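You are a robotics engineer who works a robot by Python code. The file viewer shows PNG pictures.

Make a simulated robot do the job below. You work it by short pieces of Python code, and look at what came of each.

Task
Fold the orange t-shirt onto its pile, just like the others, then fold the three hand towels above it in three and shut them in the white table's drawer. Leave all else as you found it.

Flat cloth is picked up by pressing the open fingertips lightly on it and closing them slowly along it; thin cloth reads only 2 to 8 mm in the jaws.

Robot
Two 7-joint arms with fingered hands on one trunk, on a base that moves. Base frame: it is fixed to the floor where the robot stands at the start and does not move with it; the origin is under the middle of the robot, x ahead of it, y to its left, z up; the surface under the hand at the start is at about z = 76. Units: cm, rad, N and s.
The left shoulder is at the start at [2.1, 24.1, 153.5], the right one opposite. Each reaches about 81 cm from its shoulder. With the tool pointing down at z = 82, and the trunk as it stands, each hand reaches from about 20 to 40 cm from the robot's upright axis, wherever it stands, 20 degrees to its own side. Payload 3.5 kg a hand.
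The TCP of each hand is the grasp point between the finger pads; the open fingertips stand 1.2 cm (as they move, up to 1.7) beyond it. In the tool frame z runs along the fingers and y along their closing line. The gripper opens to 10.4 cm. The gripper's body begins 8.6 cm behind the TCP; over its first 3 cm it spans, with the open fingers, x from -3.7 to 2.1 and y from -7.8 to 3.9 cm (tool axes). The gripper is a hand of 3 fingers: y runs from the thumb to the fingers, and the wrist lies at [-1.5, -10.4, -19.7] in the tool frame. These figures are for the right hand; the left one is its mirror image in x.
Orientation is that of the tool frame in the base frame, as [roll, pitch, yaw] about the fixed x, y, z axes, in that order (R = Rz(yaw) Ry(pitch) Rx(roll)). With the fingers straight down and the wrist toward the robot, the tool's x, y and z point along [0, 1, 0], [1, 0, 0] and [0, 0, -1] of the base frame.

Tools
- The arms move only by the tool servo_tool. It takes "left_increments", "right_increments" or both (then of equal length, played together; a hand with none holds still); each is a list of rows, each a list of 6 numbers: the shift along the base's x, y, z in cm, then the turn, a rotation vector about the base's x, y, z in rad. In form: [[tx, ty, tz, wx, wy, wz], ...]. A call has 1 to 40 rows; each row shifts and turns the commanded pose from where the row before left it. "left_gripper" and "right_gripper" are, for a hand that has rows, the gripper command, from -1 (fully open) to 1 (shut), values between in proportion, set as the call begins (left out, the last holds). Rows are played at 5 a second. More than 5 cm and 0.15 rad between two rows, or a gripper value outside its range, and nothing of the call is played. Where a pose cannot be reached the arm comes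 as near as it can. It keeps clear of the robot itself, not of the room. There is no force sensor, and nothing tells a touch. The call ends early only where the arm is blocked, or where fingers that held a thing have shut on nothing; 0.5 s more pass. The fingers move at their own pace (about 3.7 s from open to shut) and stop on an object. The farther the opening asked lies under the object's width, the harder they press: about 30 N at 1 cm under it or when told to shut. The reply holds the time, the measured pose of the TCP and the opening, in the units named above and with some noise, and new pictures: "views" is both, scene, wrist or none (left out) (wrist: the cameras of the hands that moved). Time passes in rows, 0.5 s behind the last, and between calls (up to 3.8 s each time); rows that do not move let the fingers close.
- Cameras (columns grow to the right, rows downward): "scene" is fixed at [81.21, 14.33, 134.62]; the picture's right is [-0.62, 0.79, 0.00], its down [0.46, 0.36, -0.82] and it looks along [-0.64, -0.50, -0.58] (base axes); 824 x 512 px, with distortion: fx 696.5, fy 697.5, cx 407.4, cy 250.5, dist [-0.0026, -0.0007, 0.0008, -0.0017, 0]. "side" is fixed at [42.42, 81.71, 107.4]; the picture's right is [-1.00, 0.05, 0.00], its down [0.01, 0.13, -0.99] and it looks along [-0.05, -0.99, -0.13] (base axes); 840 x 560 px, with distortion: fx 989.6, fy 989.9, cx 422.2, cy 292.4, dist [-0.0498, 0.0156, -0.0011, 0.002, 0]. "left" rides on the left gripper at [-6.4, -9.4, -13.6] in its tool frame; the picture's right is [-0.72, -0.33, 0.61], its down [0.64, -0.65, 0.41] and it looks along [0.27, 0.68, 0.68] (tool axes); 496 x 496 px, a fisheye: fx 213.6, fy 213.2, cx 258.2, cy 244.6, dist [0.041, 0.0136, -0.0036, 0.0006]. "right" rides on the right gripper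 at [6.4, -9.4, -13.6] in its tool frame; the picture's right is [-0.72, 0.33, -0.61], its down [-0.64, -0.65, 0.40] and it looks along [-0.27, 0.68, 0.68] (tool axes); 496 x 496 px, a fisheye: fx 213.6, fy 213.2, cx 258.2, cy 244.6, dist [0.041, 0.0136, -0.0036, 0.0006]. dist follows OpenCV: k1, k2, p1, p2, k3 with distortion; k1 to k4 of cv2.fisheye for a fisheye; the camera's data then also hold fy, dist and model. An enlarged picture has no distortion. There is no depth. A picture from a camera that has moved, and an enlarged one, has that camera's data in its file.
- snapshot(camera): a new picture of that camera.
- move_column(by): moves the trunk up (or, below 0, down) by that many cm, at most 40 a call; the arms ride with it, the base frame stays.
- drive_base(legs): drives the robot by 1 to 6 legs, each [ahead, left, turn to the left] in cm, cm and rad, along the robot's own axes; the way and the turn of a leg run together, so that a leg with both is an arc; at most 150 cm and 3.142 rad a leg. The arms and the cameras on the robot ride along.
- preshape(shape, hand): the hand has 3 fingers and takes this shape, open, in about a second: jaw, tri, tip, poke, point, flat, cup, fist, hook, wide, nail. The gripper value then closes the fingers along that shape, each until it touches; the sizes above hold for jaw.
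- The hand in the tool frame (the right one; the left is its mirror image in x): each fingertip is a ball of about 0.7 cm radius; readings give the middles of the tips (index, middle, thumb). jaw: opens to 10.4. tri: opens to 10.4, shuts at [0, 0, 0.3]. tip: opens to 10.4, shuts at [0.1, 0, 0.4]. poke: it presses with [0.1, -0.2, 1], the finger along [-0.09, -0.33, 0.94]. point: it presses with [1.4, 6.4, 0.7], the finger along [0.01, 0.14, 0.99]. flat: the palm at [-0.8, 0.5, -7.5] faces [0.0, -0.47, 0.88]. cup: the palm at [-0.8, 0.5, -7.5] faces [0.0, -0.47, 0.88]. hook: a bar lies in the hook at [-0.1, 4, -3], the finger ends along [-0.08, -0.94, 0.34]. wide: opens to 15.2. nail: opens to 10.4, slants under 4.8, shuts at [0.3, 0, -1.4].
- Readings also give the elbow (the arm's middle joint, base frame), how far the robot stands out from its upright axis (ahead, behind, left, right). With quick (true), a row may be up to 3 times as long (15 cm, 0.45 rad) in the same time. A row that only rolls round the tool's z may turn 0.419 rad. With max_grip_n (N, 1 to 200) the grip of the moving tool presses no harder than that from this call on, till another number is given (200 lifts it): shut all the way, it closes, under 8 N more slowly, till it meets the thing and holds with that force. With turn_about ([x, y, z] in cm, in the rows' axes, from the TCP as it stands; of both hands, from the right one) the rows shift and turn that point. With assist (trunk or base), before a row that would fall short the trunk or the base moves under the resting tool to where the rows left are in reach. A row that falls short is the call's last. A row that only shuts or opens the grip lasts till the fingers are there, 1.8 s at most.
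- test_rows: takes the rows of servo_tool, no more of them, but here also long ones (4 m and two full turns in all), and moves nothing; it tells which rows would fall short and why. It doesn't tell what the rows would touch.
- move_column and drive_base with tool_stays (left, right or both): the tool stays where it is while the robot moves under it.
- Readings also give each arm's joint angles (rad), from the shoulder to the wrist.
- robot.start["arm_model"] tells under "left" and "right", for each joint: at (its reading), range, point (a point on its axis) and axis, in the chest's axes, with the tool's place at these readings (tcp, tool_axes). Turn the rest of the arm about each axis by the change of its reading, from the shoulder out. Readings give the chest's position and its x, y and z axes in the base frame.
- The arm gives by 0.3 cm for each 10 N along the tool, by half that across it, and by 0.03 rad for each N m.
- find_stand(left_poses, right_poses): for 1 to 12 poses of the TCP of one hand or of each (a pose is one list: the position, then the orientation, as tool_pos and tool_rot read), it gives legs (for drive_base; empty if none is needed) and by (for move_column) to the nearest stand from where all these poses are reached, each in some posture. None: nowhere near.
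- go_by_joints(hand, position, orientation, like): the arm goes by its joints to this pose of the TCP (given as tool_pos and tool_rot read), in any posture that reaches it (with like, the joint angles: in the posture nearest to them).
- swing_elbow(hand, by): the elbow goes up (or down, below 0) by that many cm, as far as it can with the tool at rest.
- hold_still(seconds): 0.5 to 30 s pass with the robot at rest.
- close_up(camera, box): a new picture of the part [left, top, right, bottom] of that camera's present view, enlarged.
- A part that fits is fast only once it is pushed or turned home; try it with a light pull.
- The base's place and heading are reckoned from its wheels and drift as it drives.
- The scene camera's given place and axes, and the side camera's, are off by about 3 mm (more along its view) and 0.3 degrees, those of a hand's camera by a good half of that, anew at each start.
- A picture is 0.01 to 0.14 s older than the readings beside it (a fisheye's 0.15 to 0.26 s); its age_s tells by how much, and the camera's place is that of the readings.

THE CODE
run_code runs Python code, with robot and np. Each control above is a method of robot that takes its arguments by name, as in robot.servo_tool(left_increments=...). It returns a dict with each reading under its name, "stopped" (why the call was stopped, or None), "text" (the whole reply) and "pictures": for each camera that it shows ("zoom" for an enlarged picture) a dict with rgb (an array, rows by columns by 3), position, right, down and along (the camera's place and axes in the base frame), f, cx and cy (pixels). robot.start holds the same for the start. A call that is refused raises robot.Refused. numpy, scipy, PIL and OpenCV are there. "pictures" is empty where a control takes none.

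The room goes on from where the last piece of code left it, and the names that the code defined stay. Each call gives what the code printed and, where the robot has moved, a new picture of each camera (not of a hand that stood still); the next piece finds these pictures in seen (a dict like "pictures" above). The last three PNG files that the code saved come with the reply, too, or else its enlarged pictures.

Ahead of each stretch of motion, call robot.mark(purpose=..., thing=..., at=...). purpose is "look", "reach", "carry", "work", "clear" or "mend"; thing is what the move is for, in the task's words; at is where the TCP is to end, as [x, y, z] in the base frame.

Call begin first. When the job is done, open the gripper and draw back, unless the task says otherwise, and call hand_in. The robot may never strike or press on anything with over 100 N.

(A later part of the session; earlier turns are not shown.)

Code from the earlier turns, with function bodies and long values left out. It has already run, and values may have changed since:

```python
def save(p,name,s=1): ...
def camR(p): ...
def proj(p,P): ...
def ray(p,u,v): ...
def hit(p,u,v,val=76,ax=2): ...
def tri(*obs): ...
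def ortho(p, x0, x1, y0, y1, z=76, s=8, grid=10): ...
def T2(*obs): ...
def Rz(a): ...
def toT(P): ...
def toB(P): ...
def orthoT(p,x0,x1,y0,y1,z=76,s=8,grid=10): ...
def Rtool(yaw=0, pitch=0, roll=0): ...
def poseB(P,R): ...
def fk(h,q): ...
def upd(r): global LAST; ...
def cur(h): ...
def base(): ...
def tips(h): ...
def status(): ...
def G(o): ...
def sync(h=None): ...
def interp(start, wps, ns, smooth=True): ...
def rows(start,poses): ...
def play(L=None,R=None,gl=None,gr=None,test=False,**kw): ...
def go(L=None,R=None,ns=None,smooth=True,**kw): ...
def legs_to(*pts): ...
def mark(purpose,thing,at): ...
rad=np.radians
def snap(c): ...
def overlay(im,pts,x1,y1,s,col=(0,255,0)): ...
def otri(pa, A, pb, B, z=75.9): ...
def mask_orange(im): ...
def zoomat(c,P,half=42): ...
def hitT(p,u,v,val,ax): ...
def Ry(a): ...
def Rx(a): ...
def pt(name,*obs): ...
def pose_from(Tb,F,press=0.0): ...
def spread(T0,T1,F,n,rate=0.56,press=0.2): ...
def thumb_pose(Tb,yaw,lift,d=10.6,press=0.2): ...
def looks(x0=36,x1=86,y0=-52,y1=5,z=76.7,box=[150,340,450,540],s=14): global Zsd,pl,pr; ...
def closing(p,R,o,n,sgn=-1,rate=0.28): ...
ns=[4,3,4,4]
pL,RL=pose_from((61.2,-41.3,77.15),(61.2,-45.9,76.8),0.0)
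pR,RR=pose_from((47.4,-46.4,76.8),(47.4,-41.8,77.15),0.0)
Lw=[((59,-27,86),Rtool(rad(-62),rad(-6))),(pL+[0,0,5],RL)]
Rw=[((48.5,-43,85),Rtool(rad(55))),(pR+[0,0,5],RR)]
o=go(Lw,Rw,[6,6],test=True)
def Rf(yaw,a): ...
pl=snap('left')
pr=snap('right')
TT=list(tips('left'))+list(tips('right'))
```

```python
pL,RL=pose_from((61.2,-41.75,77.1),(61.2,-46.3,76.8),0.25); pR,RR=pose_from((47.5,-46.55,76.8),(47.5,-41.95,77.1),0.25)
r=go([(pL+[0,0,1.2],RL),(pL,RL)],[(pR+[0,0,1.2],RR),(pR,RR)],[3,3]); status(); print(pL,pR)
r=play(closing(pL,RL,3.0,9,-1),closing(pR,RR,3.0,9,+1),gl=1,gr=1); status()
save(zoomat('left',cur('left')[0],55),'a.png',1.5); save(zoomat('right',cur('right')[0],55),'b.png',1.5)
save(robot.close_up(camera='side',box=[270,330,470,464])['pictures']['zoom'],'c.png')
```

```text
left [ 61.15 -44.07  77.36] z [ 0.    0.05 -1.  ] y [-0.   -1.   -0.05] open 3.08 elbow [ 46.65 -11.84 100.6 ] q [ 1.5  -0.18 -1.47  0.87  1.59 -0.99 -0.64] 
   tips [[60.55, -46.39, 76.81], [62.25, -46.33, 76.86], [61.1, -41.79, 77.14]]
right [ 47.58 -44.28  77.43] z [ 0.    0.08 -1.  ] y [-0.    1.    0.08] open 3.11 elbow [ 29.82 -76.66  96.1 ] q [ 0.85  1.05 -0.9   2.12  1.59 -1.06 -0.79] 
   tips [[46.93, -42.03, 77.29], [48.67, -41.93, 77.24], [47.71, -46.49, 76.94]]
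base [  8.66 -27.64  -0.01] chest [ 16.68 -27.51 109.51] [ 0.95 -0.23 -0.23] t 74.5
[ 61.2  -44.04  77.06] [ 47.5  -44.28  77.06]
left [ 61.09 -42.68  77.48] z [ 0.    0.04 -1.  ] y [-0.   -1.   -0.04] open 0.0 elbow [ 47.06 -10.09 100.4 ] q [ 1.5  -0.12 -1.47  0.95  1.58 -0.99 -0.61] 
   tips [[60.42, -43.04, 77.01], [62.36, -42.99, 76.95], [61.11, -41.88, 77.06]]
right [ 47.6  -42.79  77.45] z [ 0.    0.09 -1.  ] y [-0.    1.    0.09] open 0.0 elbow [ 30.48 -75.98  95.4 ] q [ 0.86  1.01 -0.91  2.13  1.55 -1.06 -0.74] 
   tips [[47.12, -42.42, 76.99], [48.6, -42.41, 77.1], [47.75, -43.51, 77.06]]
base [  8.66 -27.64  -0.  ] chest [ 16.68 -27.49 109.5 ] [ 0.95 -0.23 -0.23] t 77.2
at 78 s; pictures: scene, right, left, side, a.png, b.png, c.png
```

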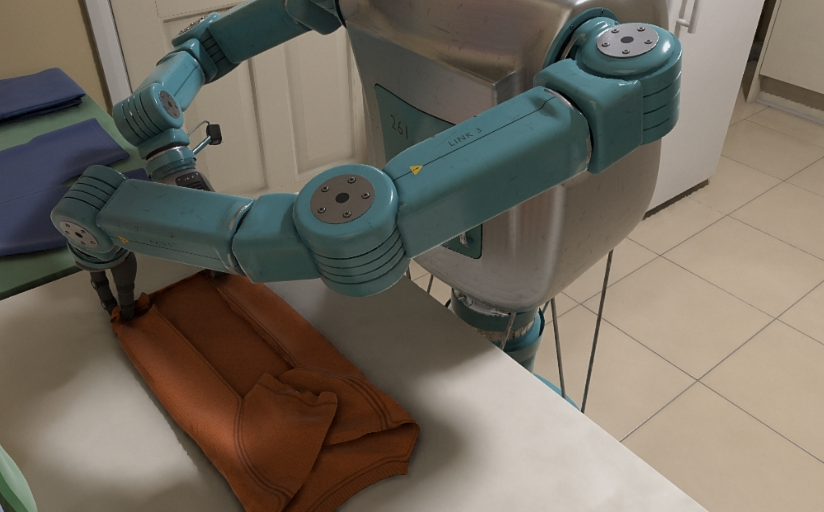

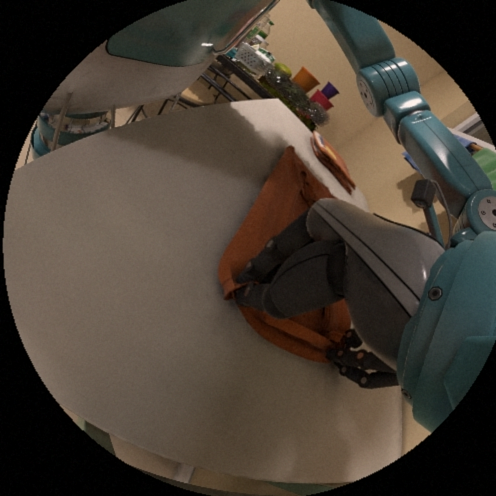

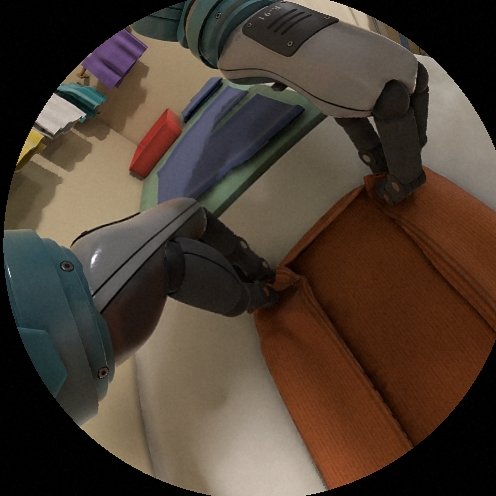

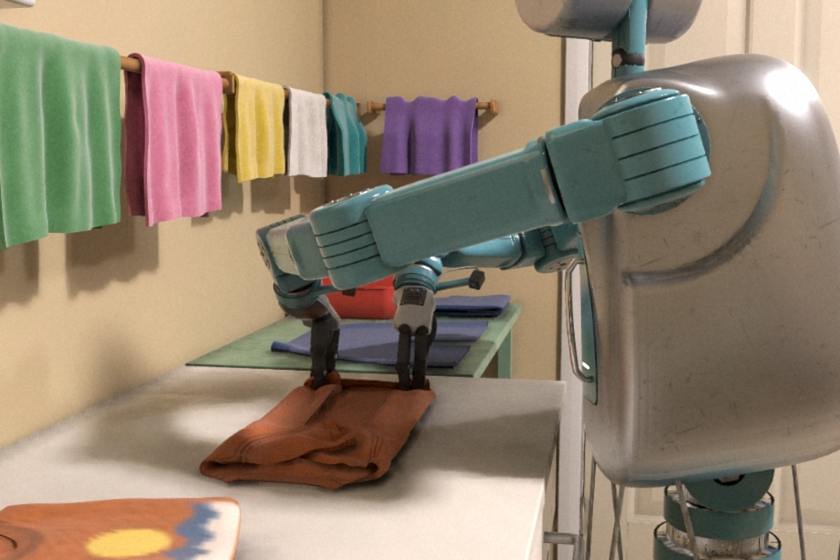

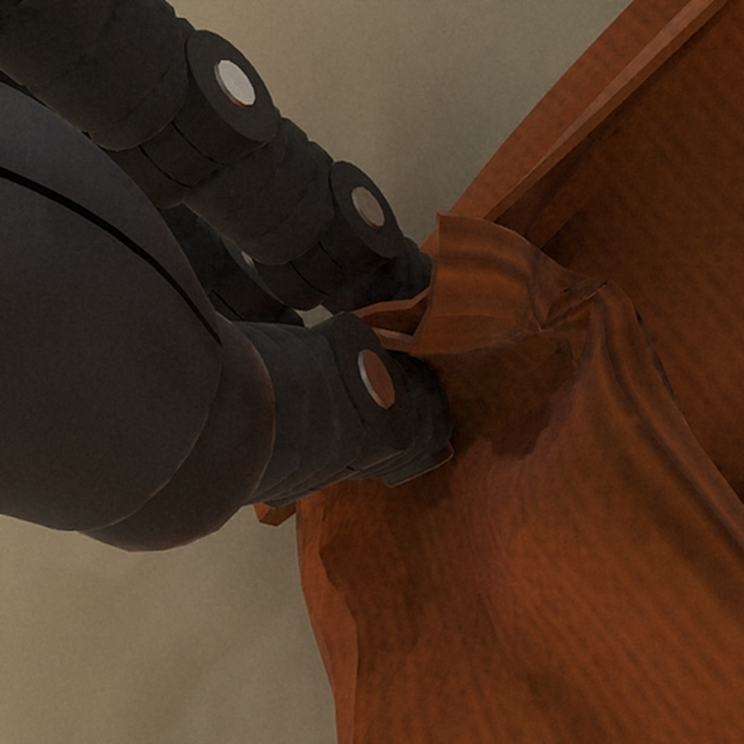

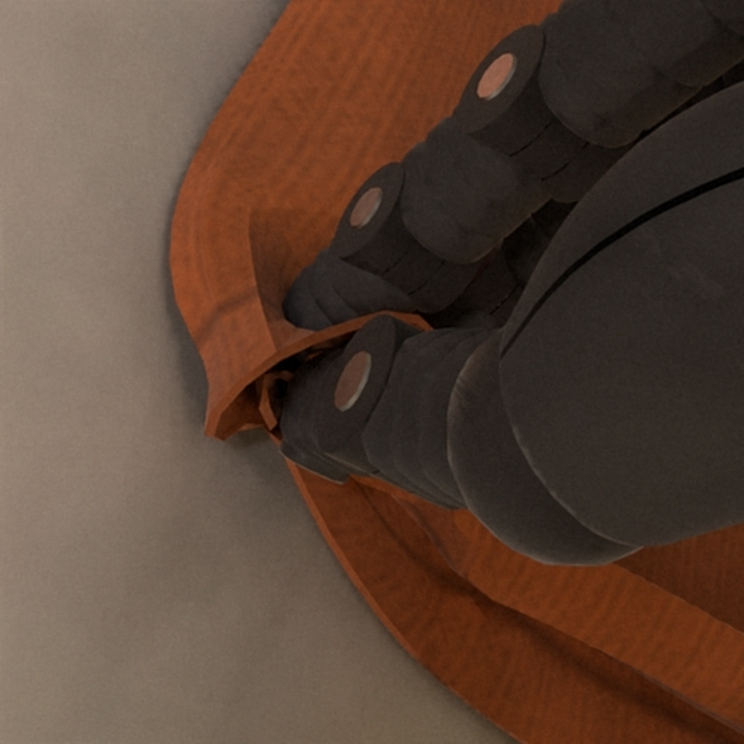

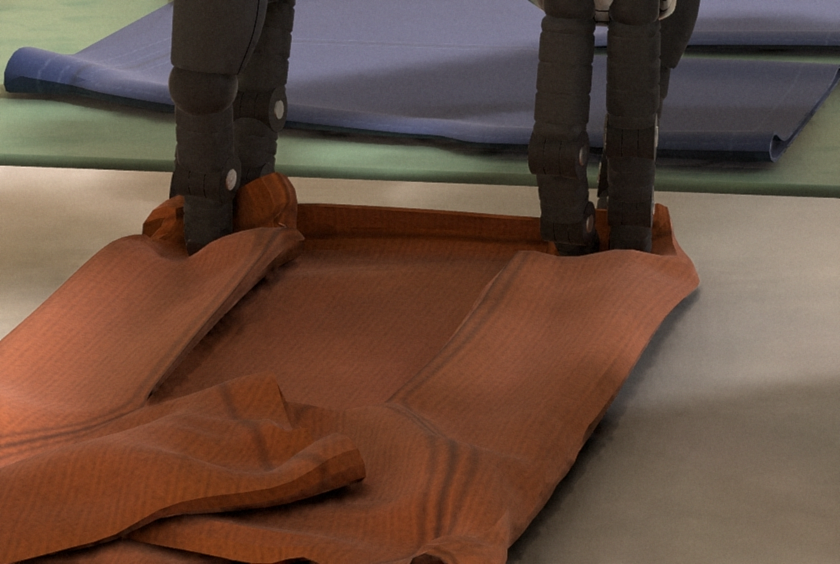

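```python
mark('work','orange t-shirt',(60.4,-6,81))
Lw=[((61.1,-40.8,81.5),Rf(-90,0)),((61,-34,86.5),Rf(-90,6)),((60.8,-25,89),Rf(-90,15))]
Rw=[((47.4,-40.8,81.5),Rf(90,0)),((47.2,-34,86.5),Rf(90,6)),((47,-25,89),Rf(90,15))]
ns=[3,4,5]
o=go(Lw,Rw,ns,test=True)
if 'every row' in o['text']:
    r=go(Lw,Rw,ns); status(); looks(x0=36,x1=72,s=18,box=[150,280,500,513])
```

```text
every row is in reach
left fingertips at the last pose, as now bent (base frame): [[52.4, -38.8, 88.7], [54.4, -39.2, 88.5], [53.5, -37.9, 88.3]]
right fingertips at the last pose, as now bent (base frame): [[39.4, -35.0, 88.5], [41.2, -35.5, 88.6], [39.9, -36.1, 88.9]]
left [ 60.8  -25.03  88.96] z [ 0.   -0.26 -0.96] y [ 0.   -0.96  0.26] open 0.0 elbow [ 44.13  11.11 101.  ] q [ 1.46  0.59 -1.2   1.63  1.85 -1.02 -0.73] 
   tips [[60.18, -25.38, 88.68], [61.79, -25.61, 88.45], [60.82, -24.39, 88.32]]
right [ 47.13 -25.03  88.95] z [ 0.   -0.26 -0.97] y [-0.    0.97 -0.26] open 0.0 elbow [ 47.31 -55.69  99.8 ] q [ 1.46  0.22 -1.16  1.97  1.34 -1.61  0.05] 
   tips [[46.64, -24.84, 88.39], [48.37, -24.87, 88.57], [47.32, -25.7, 88.84]]
base [  8.66 -27.64  -0.01] chest [ 16.8  -27.58 109.44] [ 0.94 -0.23 -0.23] t 80.7
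at 83 s; pictures: scene, right, left, side, a.png, b.png, c.png
```

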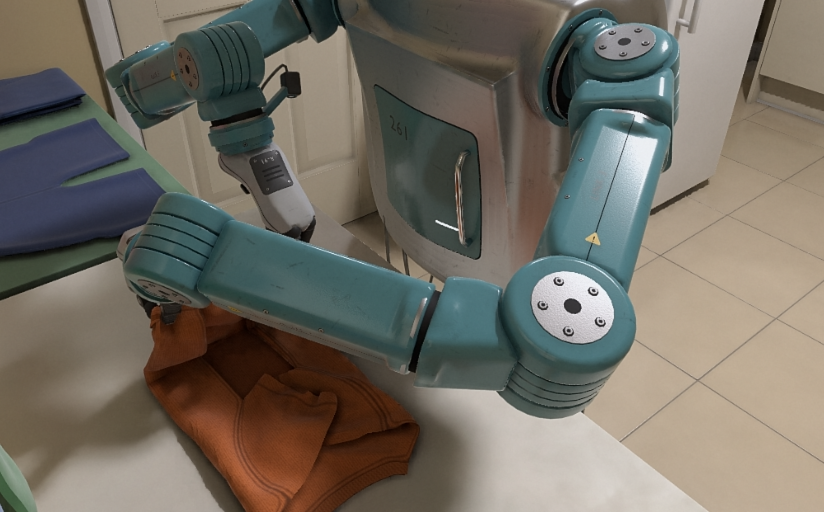

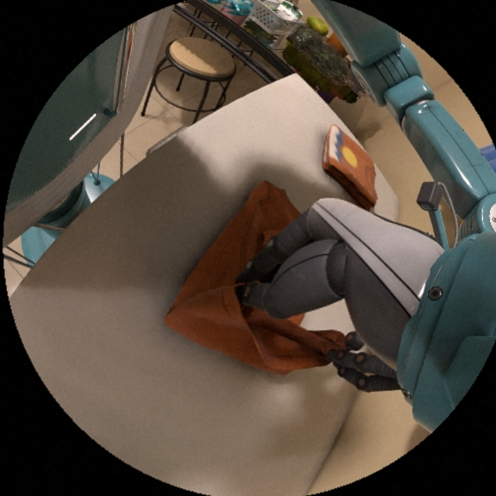

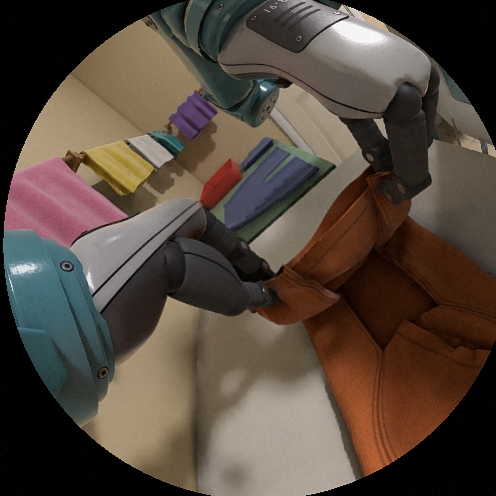

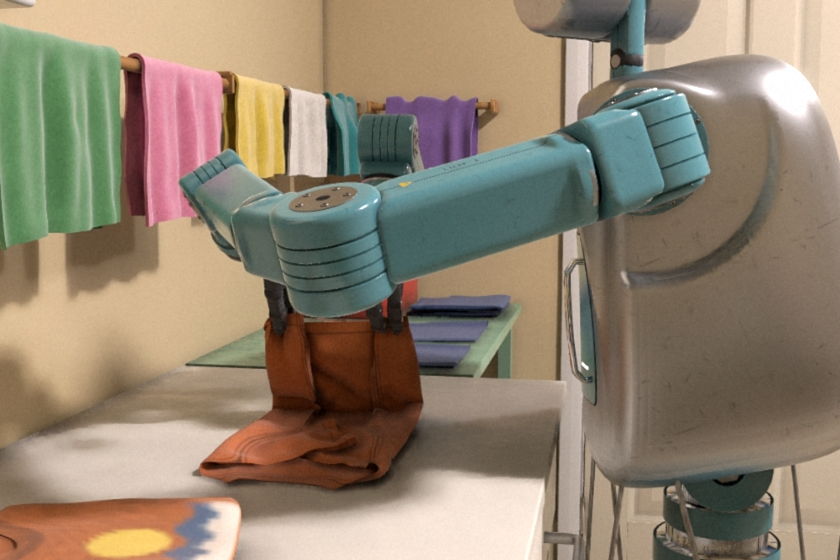

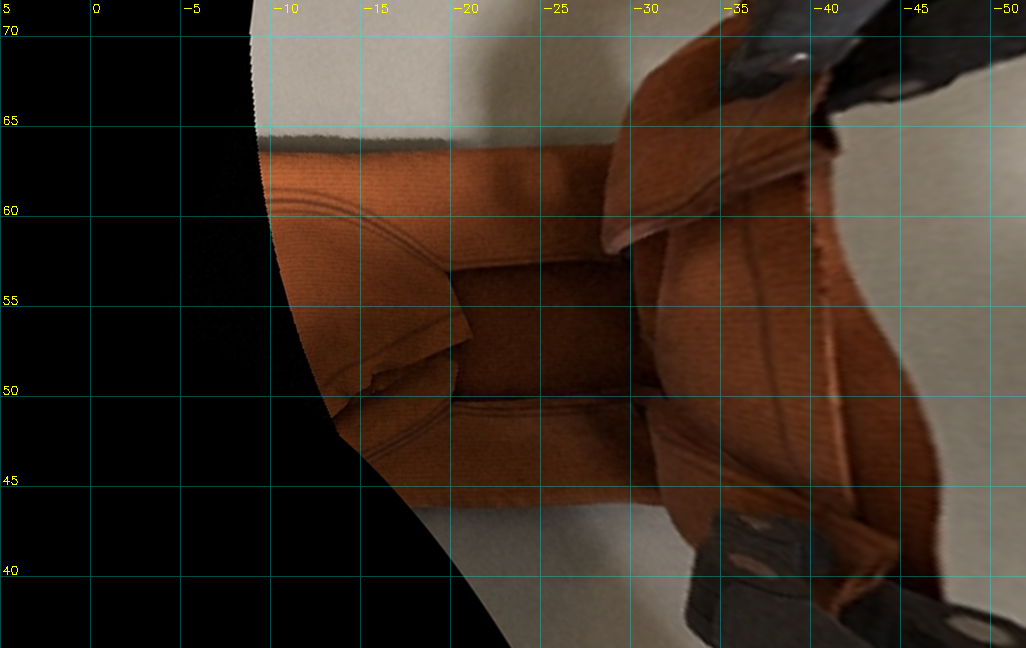

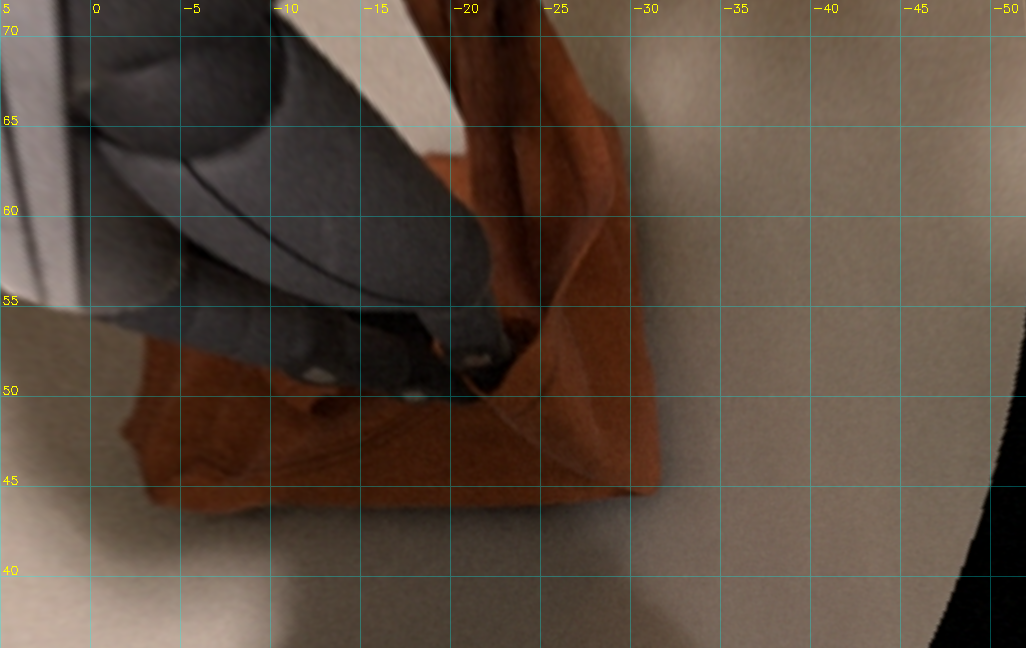

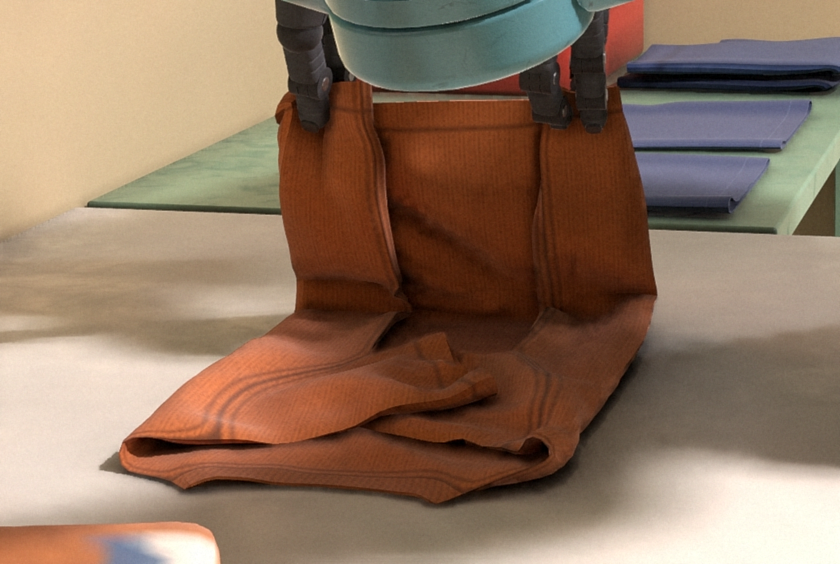

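```python
r=upd(robot.drive_base(legs=[[-4,3,0],[0,12,0]],tool_stays='both')); sync(); status()
Lw=[((60.6,-21,93.5),Rf(-90,18)),((60.4,-14,92),Rf(-90,24)),((60.3,-8.5,86.5),Rf(-90,30)),((60.2,-5.8,81.2),Rf(-90,32))]
Rw=[((46.9,-21,93.5),Rf(90,18)),((46.7,-14,92),Rf(90,24)),((46.6,-8.5,86.5),Rf(90,30)),((46.5,-5.8,81.2),Rf(90,32))]
ns=[4,4,4,4]
o=go(Lw,Rw,ns,test=True)
```

```text
left [ 60.91 -25.3   88.93] z [-0.   -0.26 -0.96] y [-0.   -0.96  0.26] open 0.0 elbow [ 44.49  11.3  102.5 ] q [ 1.56  0.09 -1.27  1.12  1.8  -0.97 -0.74] 
   tips [[60.29, -25.65, 88.65], [61.9, -25.89, 88.42], [61.06, -24.65, 88.36]]
right [ 47.2  -25.33  88.98] z [-0.   -0.26 -0.96] y [-0.    0.96 -0.26] open 0.0 elbow [ 38.21 -53.77  99.9 ] q [ 1.37  0.67 -0.99  2.07  1.52 -1.62 -0.28] 
   tips [[46.71, -25.14, 88.42], [48.44, -25.18, 88.59], [47.39, -26.0, 88.87]]
base [  4.32 -12.8   -0.  ] chest [ 12.92 -12.8  109.47] [ 0.94 -0.23 -0.23] t 92.5
every row is in reach
left fingertips at the last pose, as now bent (base frame): [[56.4, -20.0, 81.0], [58.1, -20.6, 80.9], [57.5, -19.3, 80.4]]
right fingertips at the last pose, as now bent (base frame): [[43.3, -16.3, 80.7], [45.0, -16.8, 80.8], [43.8, -17.3, 81.3]]
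at 93 s; pictures: scene, right, left, side
```

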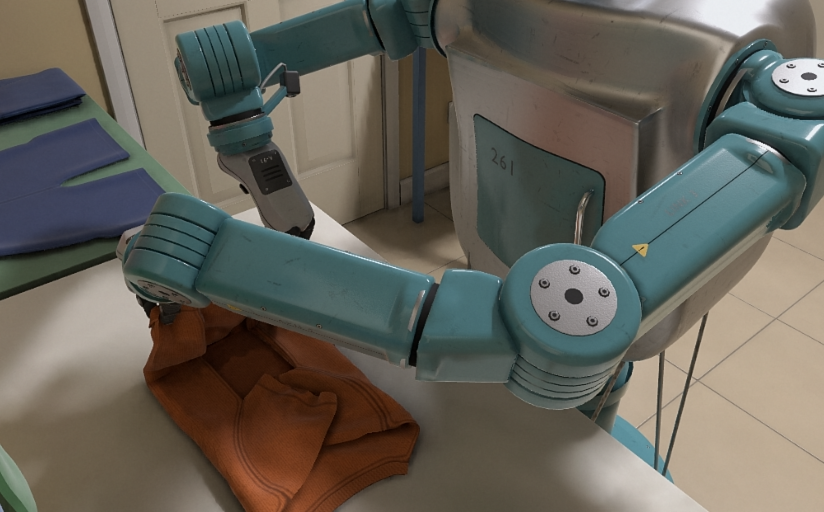

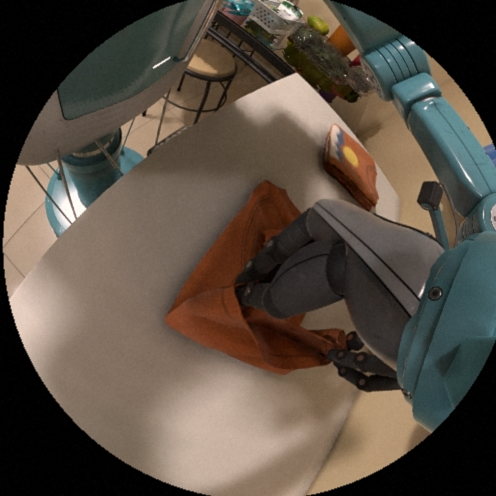

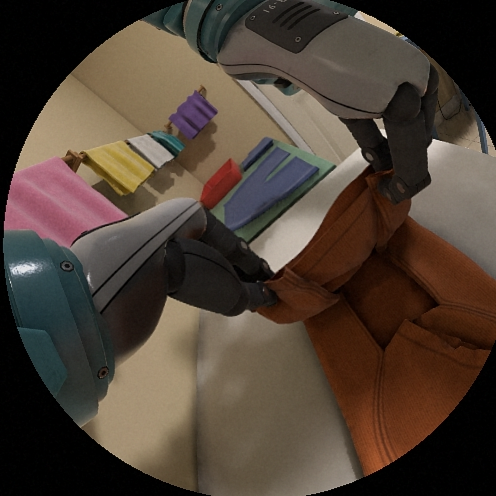

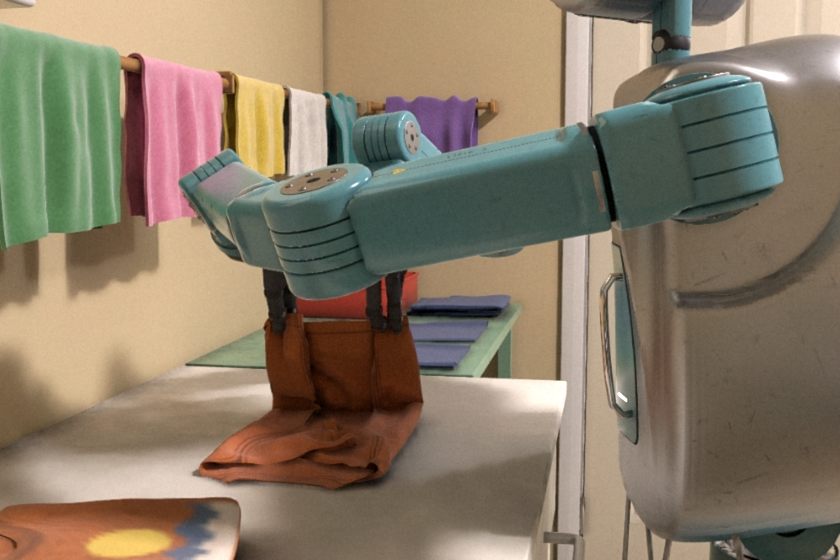

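```python
r=go(Lw,Rw,ns); status()
pl=snap('left');pr=snap('right');ps=snap('scene')
TT=list(tips('left'))+list(tips('right'))
save(np.hstack([overlay(orthoT(p,38,70,-30,4,z=77,s=19,grid=2),TT,70,4,19) for p in (ps,pr)]),'a.png')
save(overlay(orthoT(pl,38,70,-30,4,z=76.4,s=19,grid=2),TT,70,4,19),'b.png')
save(robot.close_up(camera='side',box=[150,330,450,530])['pictures']['zoom'],'c.png')
```

```text
left [60.21 -5.84 81.18] z [ 0.   -0.53 -0.85] y [-0.   -0.85  0.53] open 0.0 elbow [36.52 25.63 93.5 ] q [ 1.11  0.57 -0.95  1.29  2.12 -1.08 -1.35] 
   tips [[59.59, -6.26, 81.02], [61.2, -6.55, 80.86], [60.36, -5.38, 80.44]]
right [46.49 -5.86 81.19] z [ 0.   -0.53 -0.85] y [ 0.01  0.85 -0.53] open 0.0 elbow [ 44.18 -31.97 103.6 ] q [ 1.62 -0.07 -1.55  1.48  1.38 -1.49 -0.03] 
   tips [[46.01, -5.84, 80.6], [47.73, -5.82, 80.79], [46.68, -6.53, 81.28]]
base [  4.32 -12.8   -0.  ] chest [ 12.88 -12.82 109.57] [ 0.94 -0.23 -0.23] t 96.6
at 97 s; pictures: scene, right, left, side, a.png, b.png, c.png
```

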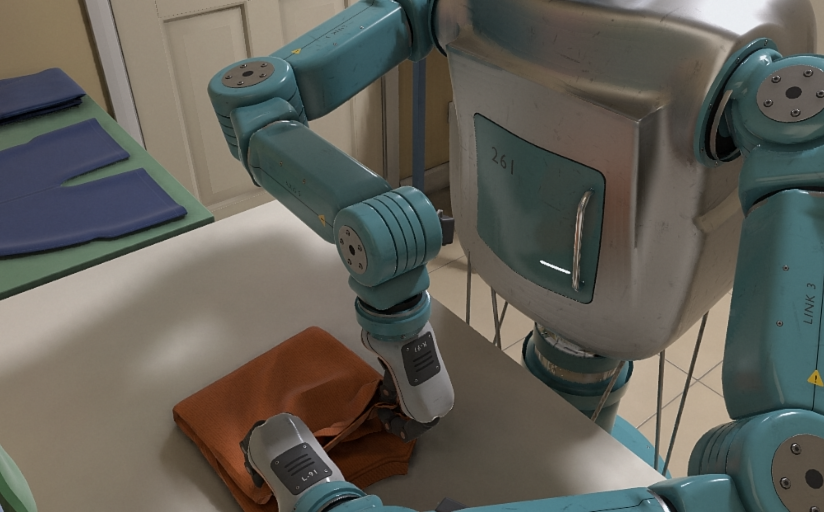

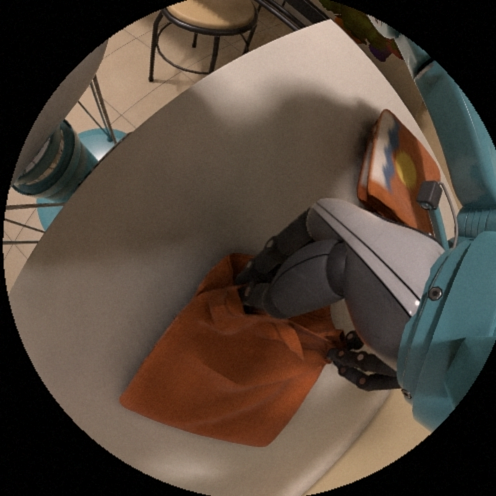

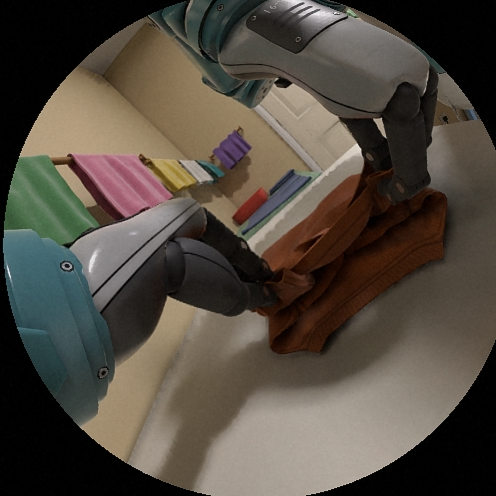

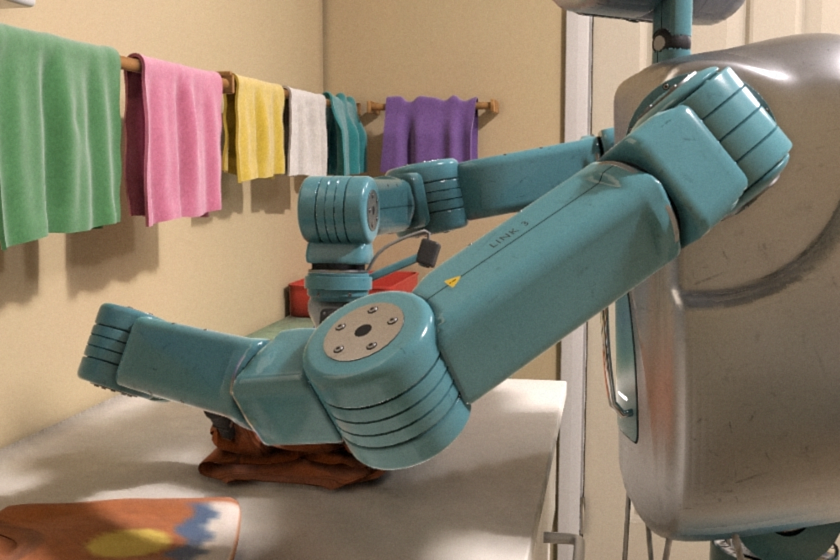

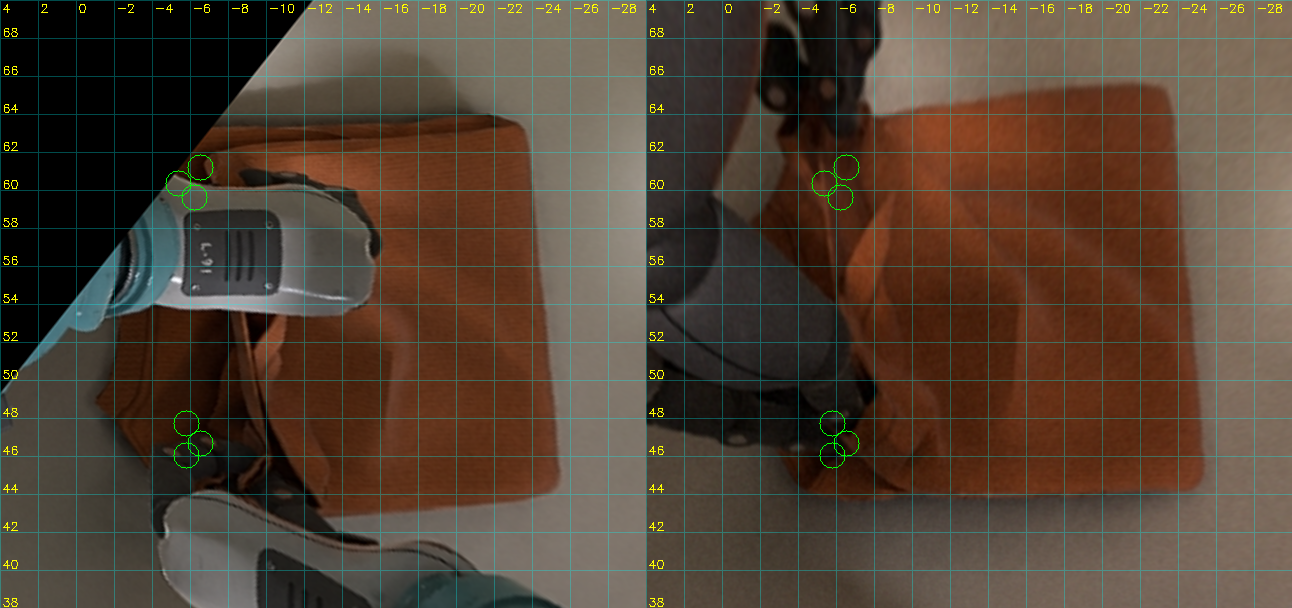

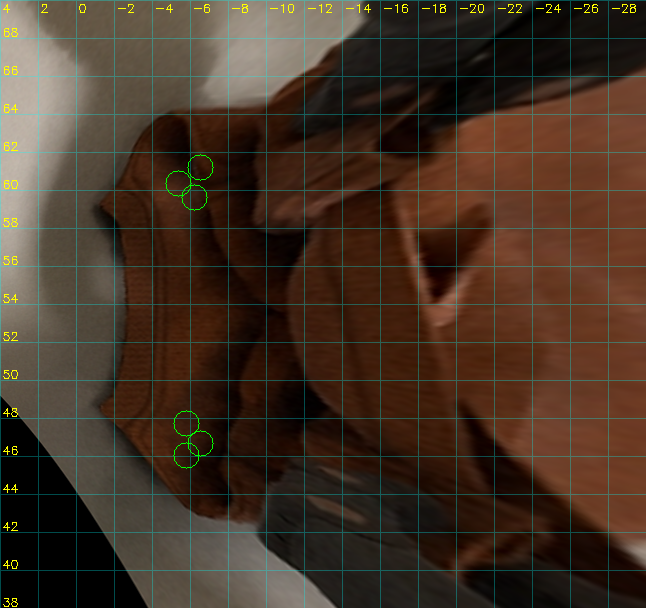

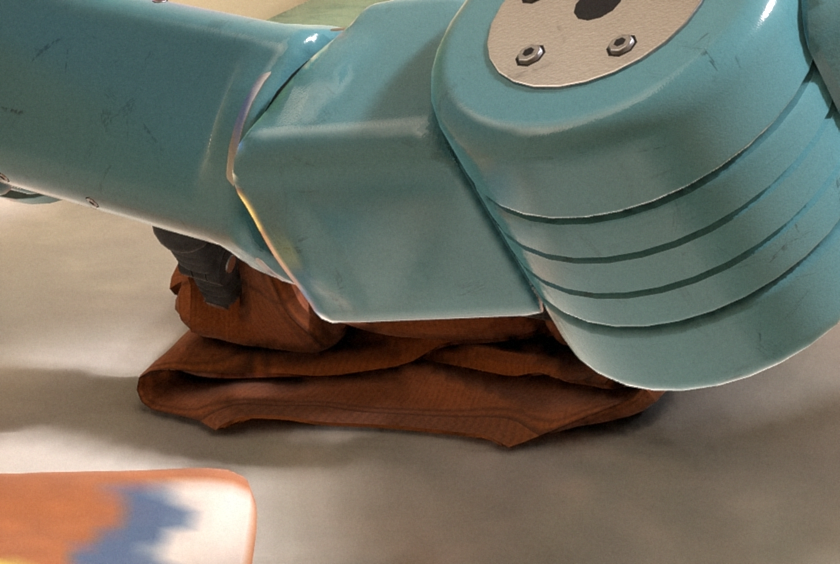

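```python
Lw=[((60.2,-4.7,80.7),None)];Rw=[((46.6,-3.6,80.7),None)]
o=go(Lw,Rw,[3],test=True)
if 'every row' in o['text']: r=go(Lw,Rw,[3])
mark('clear','orange t-shirt',(60,0,86))
Lw=[((60.2,-4.2,80.5),Rf(-90,20)),((60.2,-2.2,80.0),Rf(-90,8)),((60.2,1.0,79.8),Rf(-90,0)),((60.5,0,87),Rf(-90,0))]
Rw=[((46.6,-3.0,80.5),Rf(90,22)),((46.6,-1.2,80.0),Rf(90,10)),((46.6,1.8,79.8),Rf(90,0)),((46.6,0,87),Rf(80,0))]
ns=[4,3,4,4]
o=go(Lw,Rw,ns,test=True)
if 'every row' in o['text']:
    r=go(Lw,Rw,ns,gl=G(2.2),gr=G(2.2)); status()
    pl=snap('left');pr=snap('right');ps=snap('scene')
    save(np.hstack([orthoT(p,38,70,-30,4,z=77.5,s=19,grid=2) for p in (ps,pr)]),'a.png')
    save(zoomat('right',(54,-10,78),110),'b.png',1.5)
    save(robot.close_up(camera='side',box=[150,330,450,530])['pictures']['zoom'],'c.png')
```

```text
every row is in reach
left fingertips at the last pose, as now bent (base frame): [[56.7, -18.9, 80.5], [58.4, -19.5, 80.4], [57.8, -18.2, 79.9]]
right fingertips at the last pose, as now bent (base frame): [[43.9, -14.2, 80.2], [45.6, -14.6, 80.3], [44.4, -15.1, 80.8]]
every row is in reach
left fingertips at the last pose, as now bent (base frame): [[58.1, -14.3, 86.6], [59.8, -14.8, 86.4], [59.2, -13.4, 86.6]]
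right fingertips at the last pose, as now bent (base frame): [[44.9, -10.3, 86.6], [46.5, -11.2, 86.7], [45.1, -11.5, 86.7]]
left [60.5   0.02 86.98] z [ 0.   -0.01 -1.  ] y [ 0.   -1.    0.01] open 2.12 elbow [ 39.84  27.25 102.8 ] q [ 1.52  0.65 -1.2   1.46  1.8  -1.29 -0.85] 
   tips [[59.94, -1.7, 86.62], [61.58, -1.78, 86.71], [60.54, 1.9, 86.6]]
right [46.61  0.01 86.99] z [ 0.  0. -1.] y [0.17 0.99 0.  ] open 2.21 elbow [ 43.96 -37.88 101.  ] q [ 1.52  0.12 -1.35  1.78  1.19 -1.17  0.2 ] 
   tips [[46.28, 1.88, 86.6], [48.02, 1.57, 86.49], [46.3, -1.84, 86.71]]
base [  4.32 -12.8   -0.  ] chest [ 12.92 -12.79 109.49] [ 0.94 -0.23 -0.23] t 101.9
at 102 s; pictures: scene, right, left, side, a.png, b.png, c.png
```

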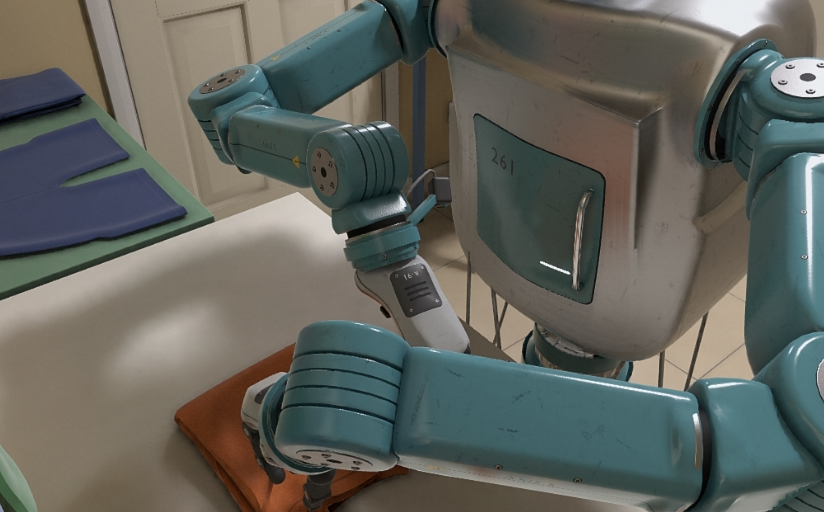

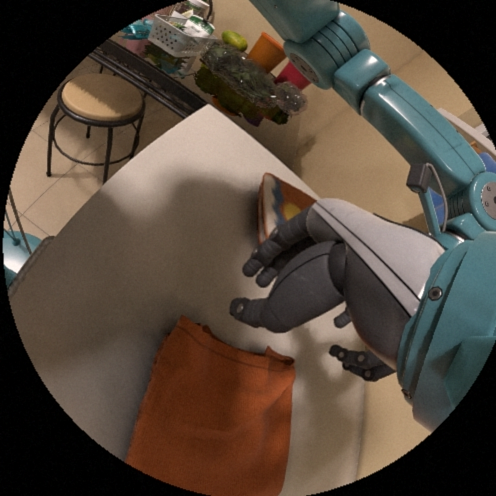

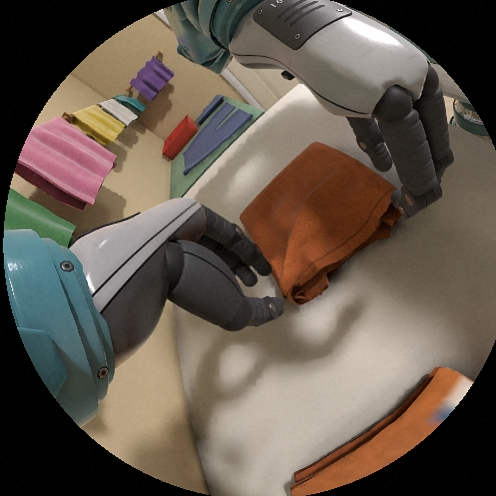

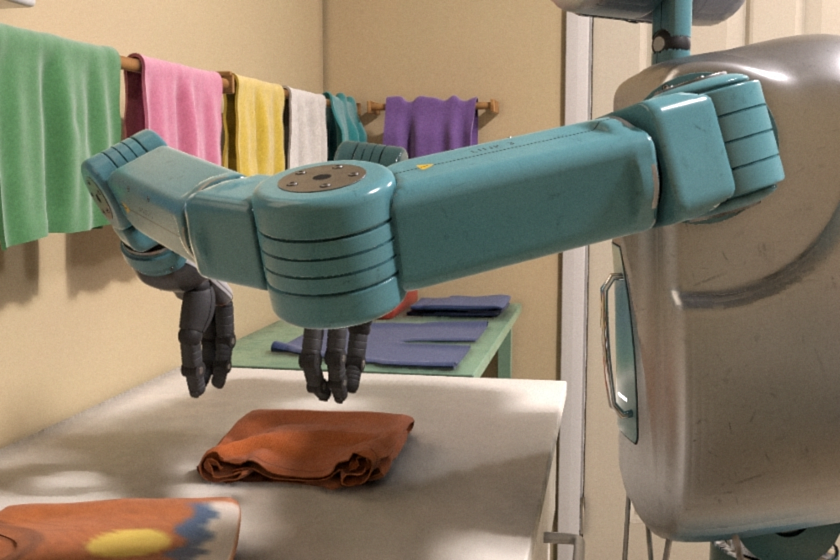

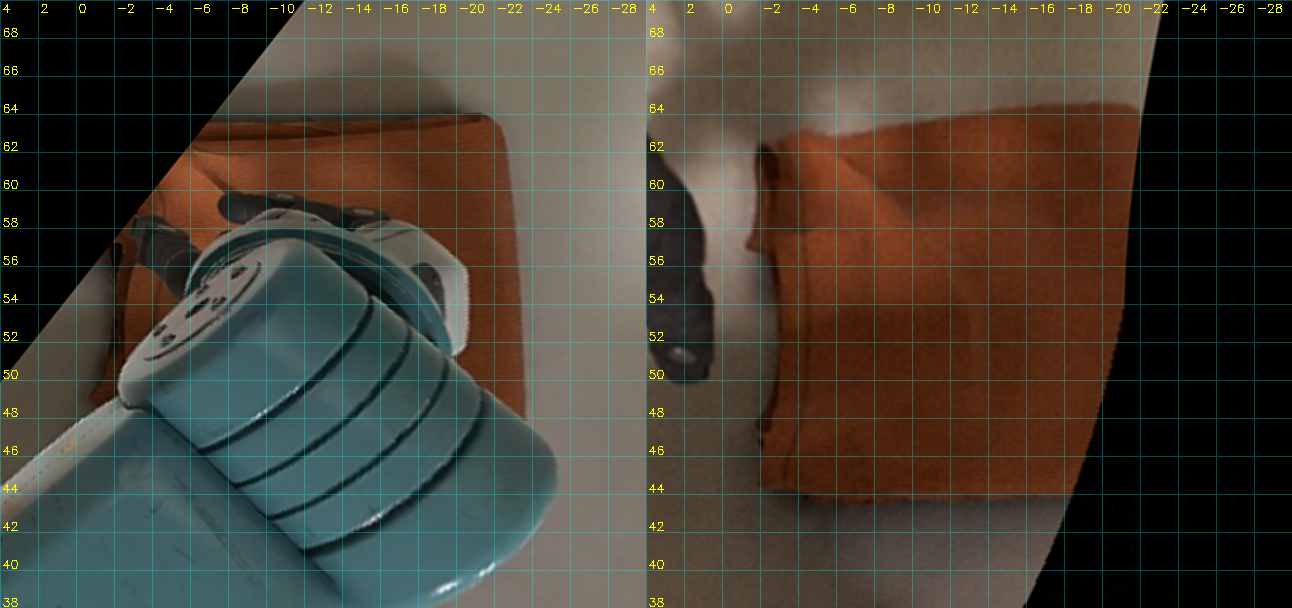

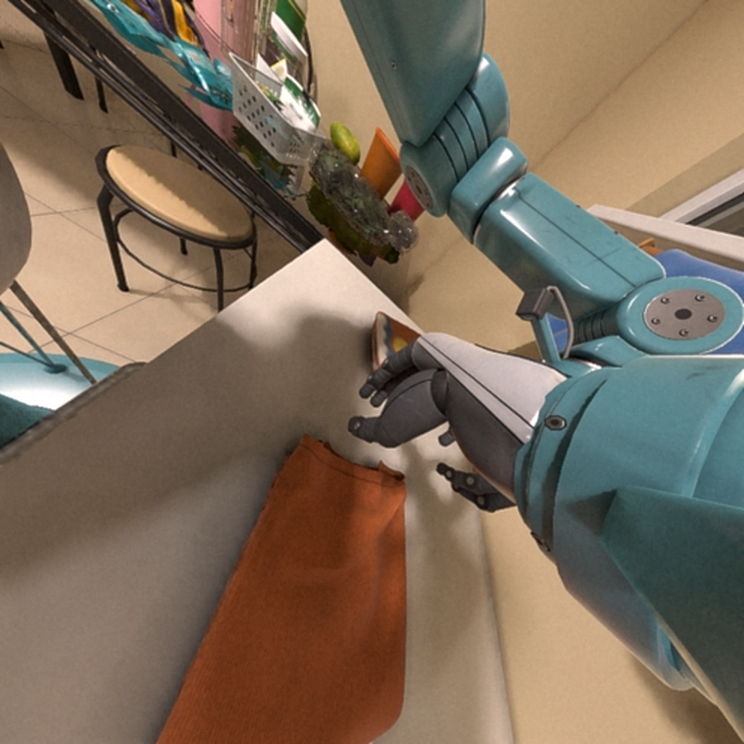

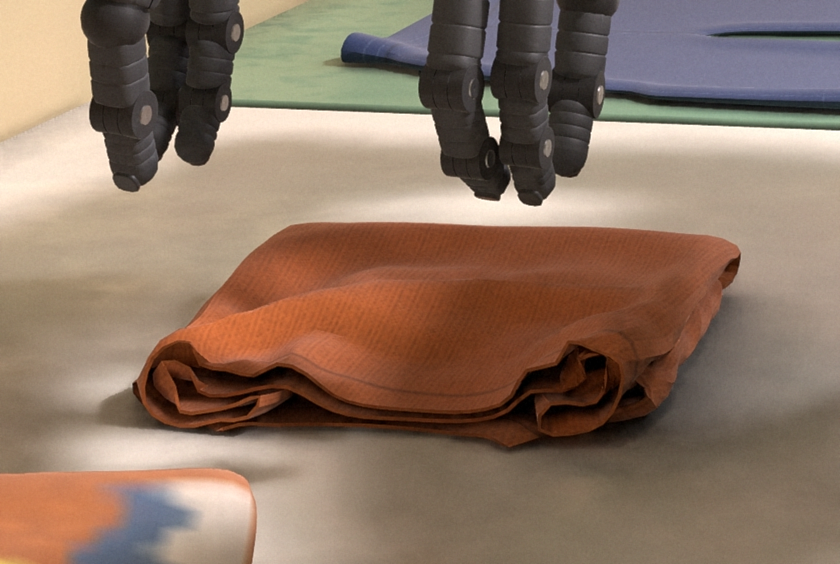

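```python
def edge_pose(E,yaw,inside=3.7,out=0.8,zi=77.4,zo=76.8,press=0.25):
    n=np.array([np.cos(rad(yaw)),np.sin(rad(yaw))]); E=np.array(E,float)
    return pose_from([*(E-n*inside),zi],[*(E+n*out),zo],press)
pL,RL=edge_pose((61.0,-22.6),-90); pR,RR=edge_pose((47.6,-23.6),-68)
Lw=[((61,-12,87),Rtool(rad(-90))),(pL+[0,0,6],RL),(pL,RL)]
Rw=[((46,-17,87),Rtool(rad(10))),(pR+[0,0,6],RR),(pR,RR)]
o=go(Lw,Rw,[10,11,4],test=True)
Lw2=Lw+[((61,-14,92),Rtool(rad(-85),rad(10))),((60,-4,102),Rtool(rad(-70),rad(15)))]
Rw2=Rw+[((47.3,-15,92),Rtool(rad(-63),rad(10))),((47.3,-8.5,102),Rtool(rad(-48),rad(15)))]
o=go(Lw2,Rw2,[10,11,4,6,6],test=True)
```

```text
every row is in reach
left fingertips at the last pose, as now bent (base frame): [[53.4, -36.4, 76.6], [55.0, -36.8, 76.7], [54.8, -33.0, 77.1]]
right fingertips at the last pose, as now bent (base frame): [[41.4, -34.3, 76.6], [39.7, -34.5, 76.6], [40.3, -30.7, 77.1]]
every row is in reach
left fingertips at the last pose, as now bent (base frame): [[57.0, -19.8, 102.0], [58.7, -19.6, 102.1], [57.2, -16.2, 101.2]]
right fingertips at the last pose, as now bent (base frame): [[45.4, -20.6, 102.0], [43.9, -21.5, 102.0], [43.2, -17.8, 101.2]]
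at 102 s; pictures: scene, side
```

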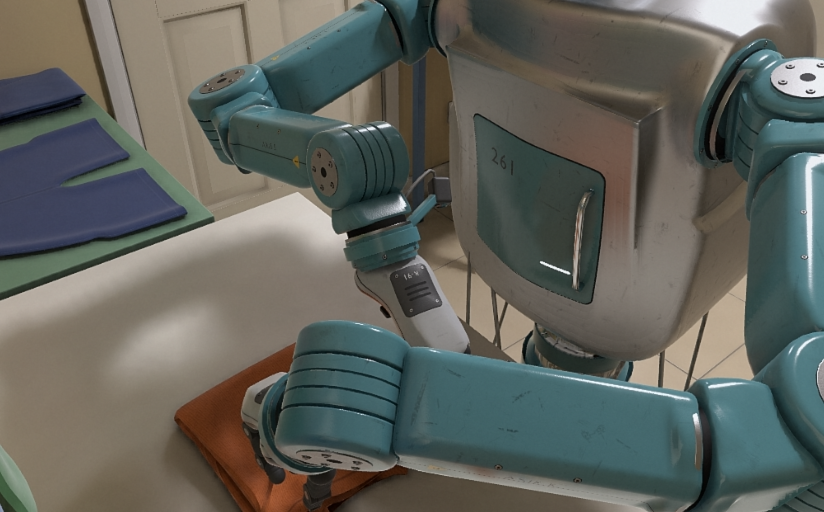

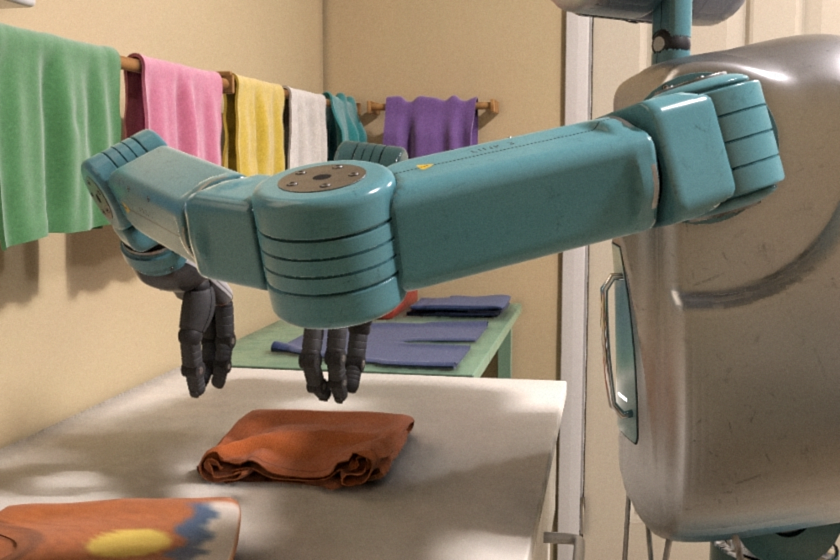

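```python
mark('reach','orange t-shirt',pL)
r=go(Lw[:2],Rw[:2],[9,10],gl=G(3.3),gr=G(3.3)); status()
pl=snap('left');pr=snap('right');ps=snap('scene')
TT=list(tips('left'))+list(tips('right'))
save(np.hstack([overlay(orthoT(p,40,68,-30,-10,z=77.3,s=22,grid=2),TT,68,-10,22) for p in (pl,pr,ps)]),'a.png')
```

```text
left [ 61.02 -21.23  83.17] z [ 0.    0.11 -0.99] y [-0.   -0.99 -0.11] open 3.02 elbow [ 44.56   8.44 103.4 ] q [ 1.6   0.   -1.38  1.    1.61 -1.18 -0.65] 
   tips [[60.41, -23.56, 82.51], [62.13, -23.5, 82.47], [61.17, -18.8, 83.14]]
right [ 47.05 -22.24  83.2 ] z [-0.04  0.1  -0.99] y [ 0.37 -0.92 -0.11] open 3.22 elbow [ 44.5  -42.69 108.8 ] q [ 1.82  0.28 -1.76  2.03  1.38 -1.93  2.92] 
   tips [[48.47, -24.2, 82.55], [46.9, -24.87, 82.49], [46.08, -20.0, 83.18]]
base [  4.32 -12.8   -0.  ] chest [ 12.93 -12.82 109.46] [ 0.94 -0.23 -0.23] t 106.2
at 106 s; pictures: scene, right, left, side, a.png
```

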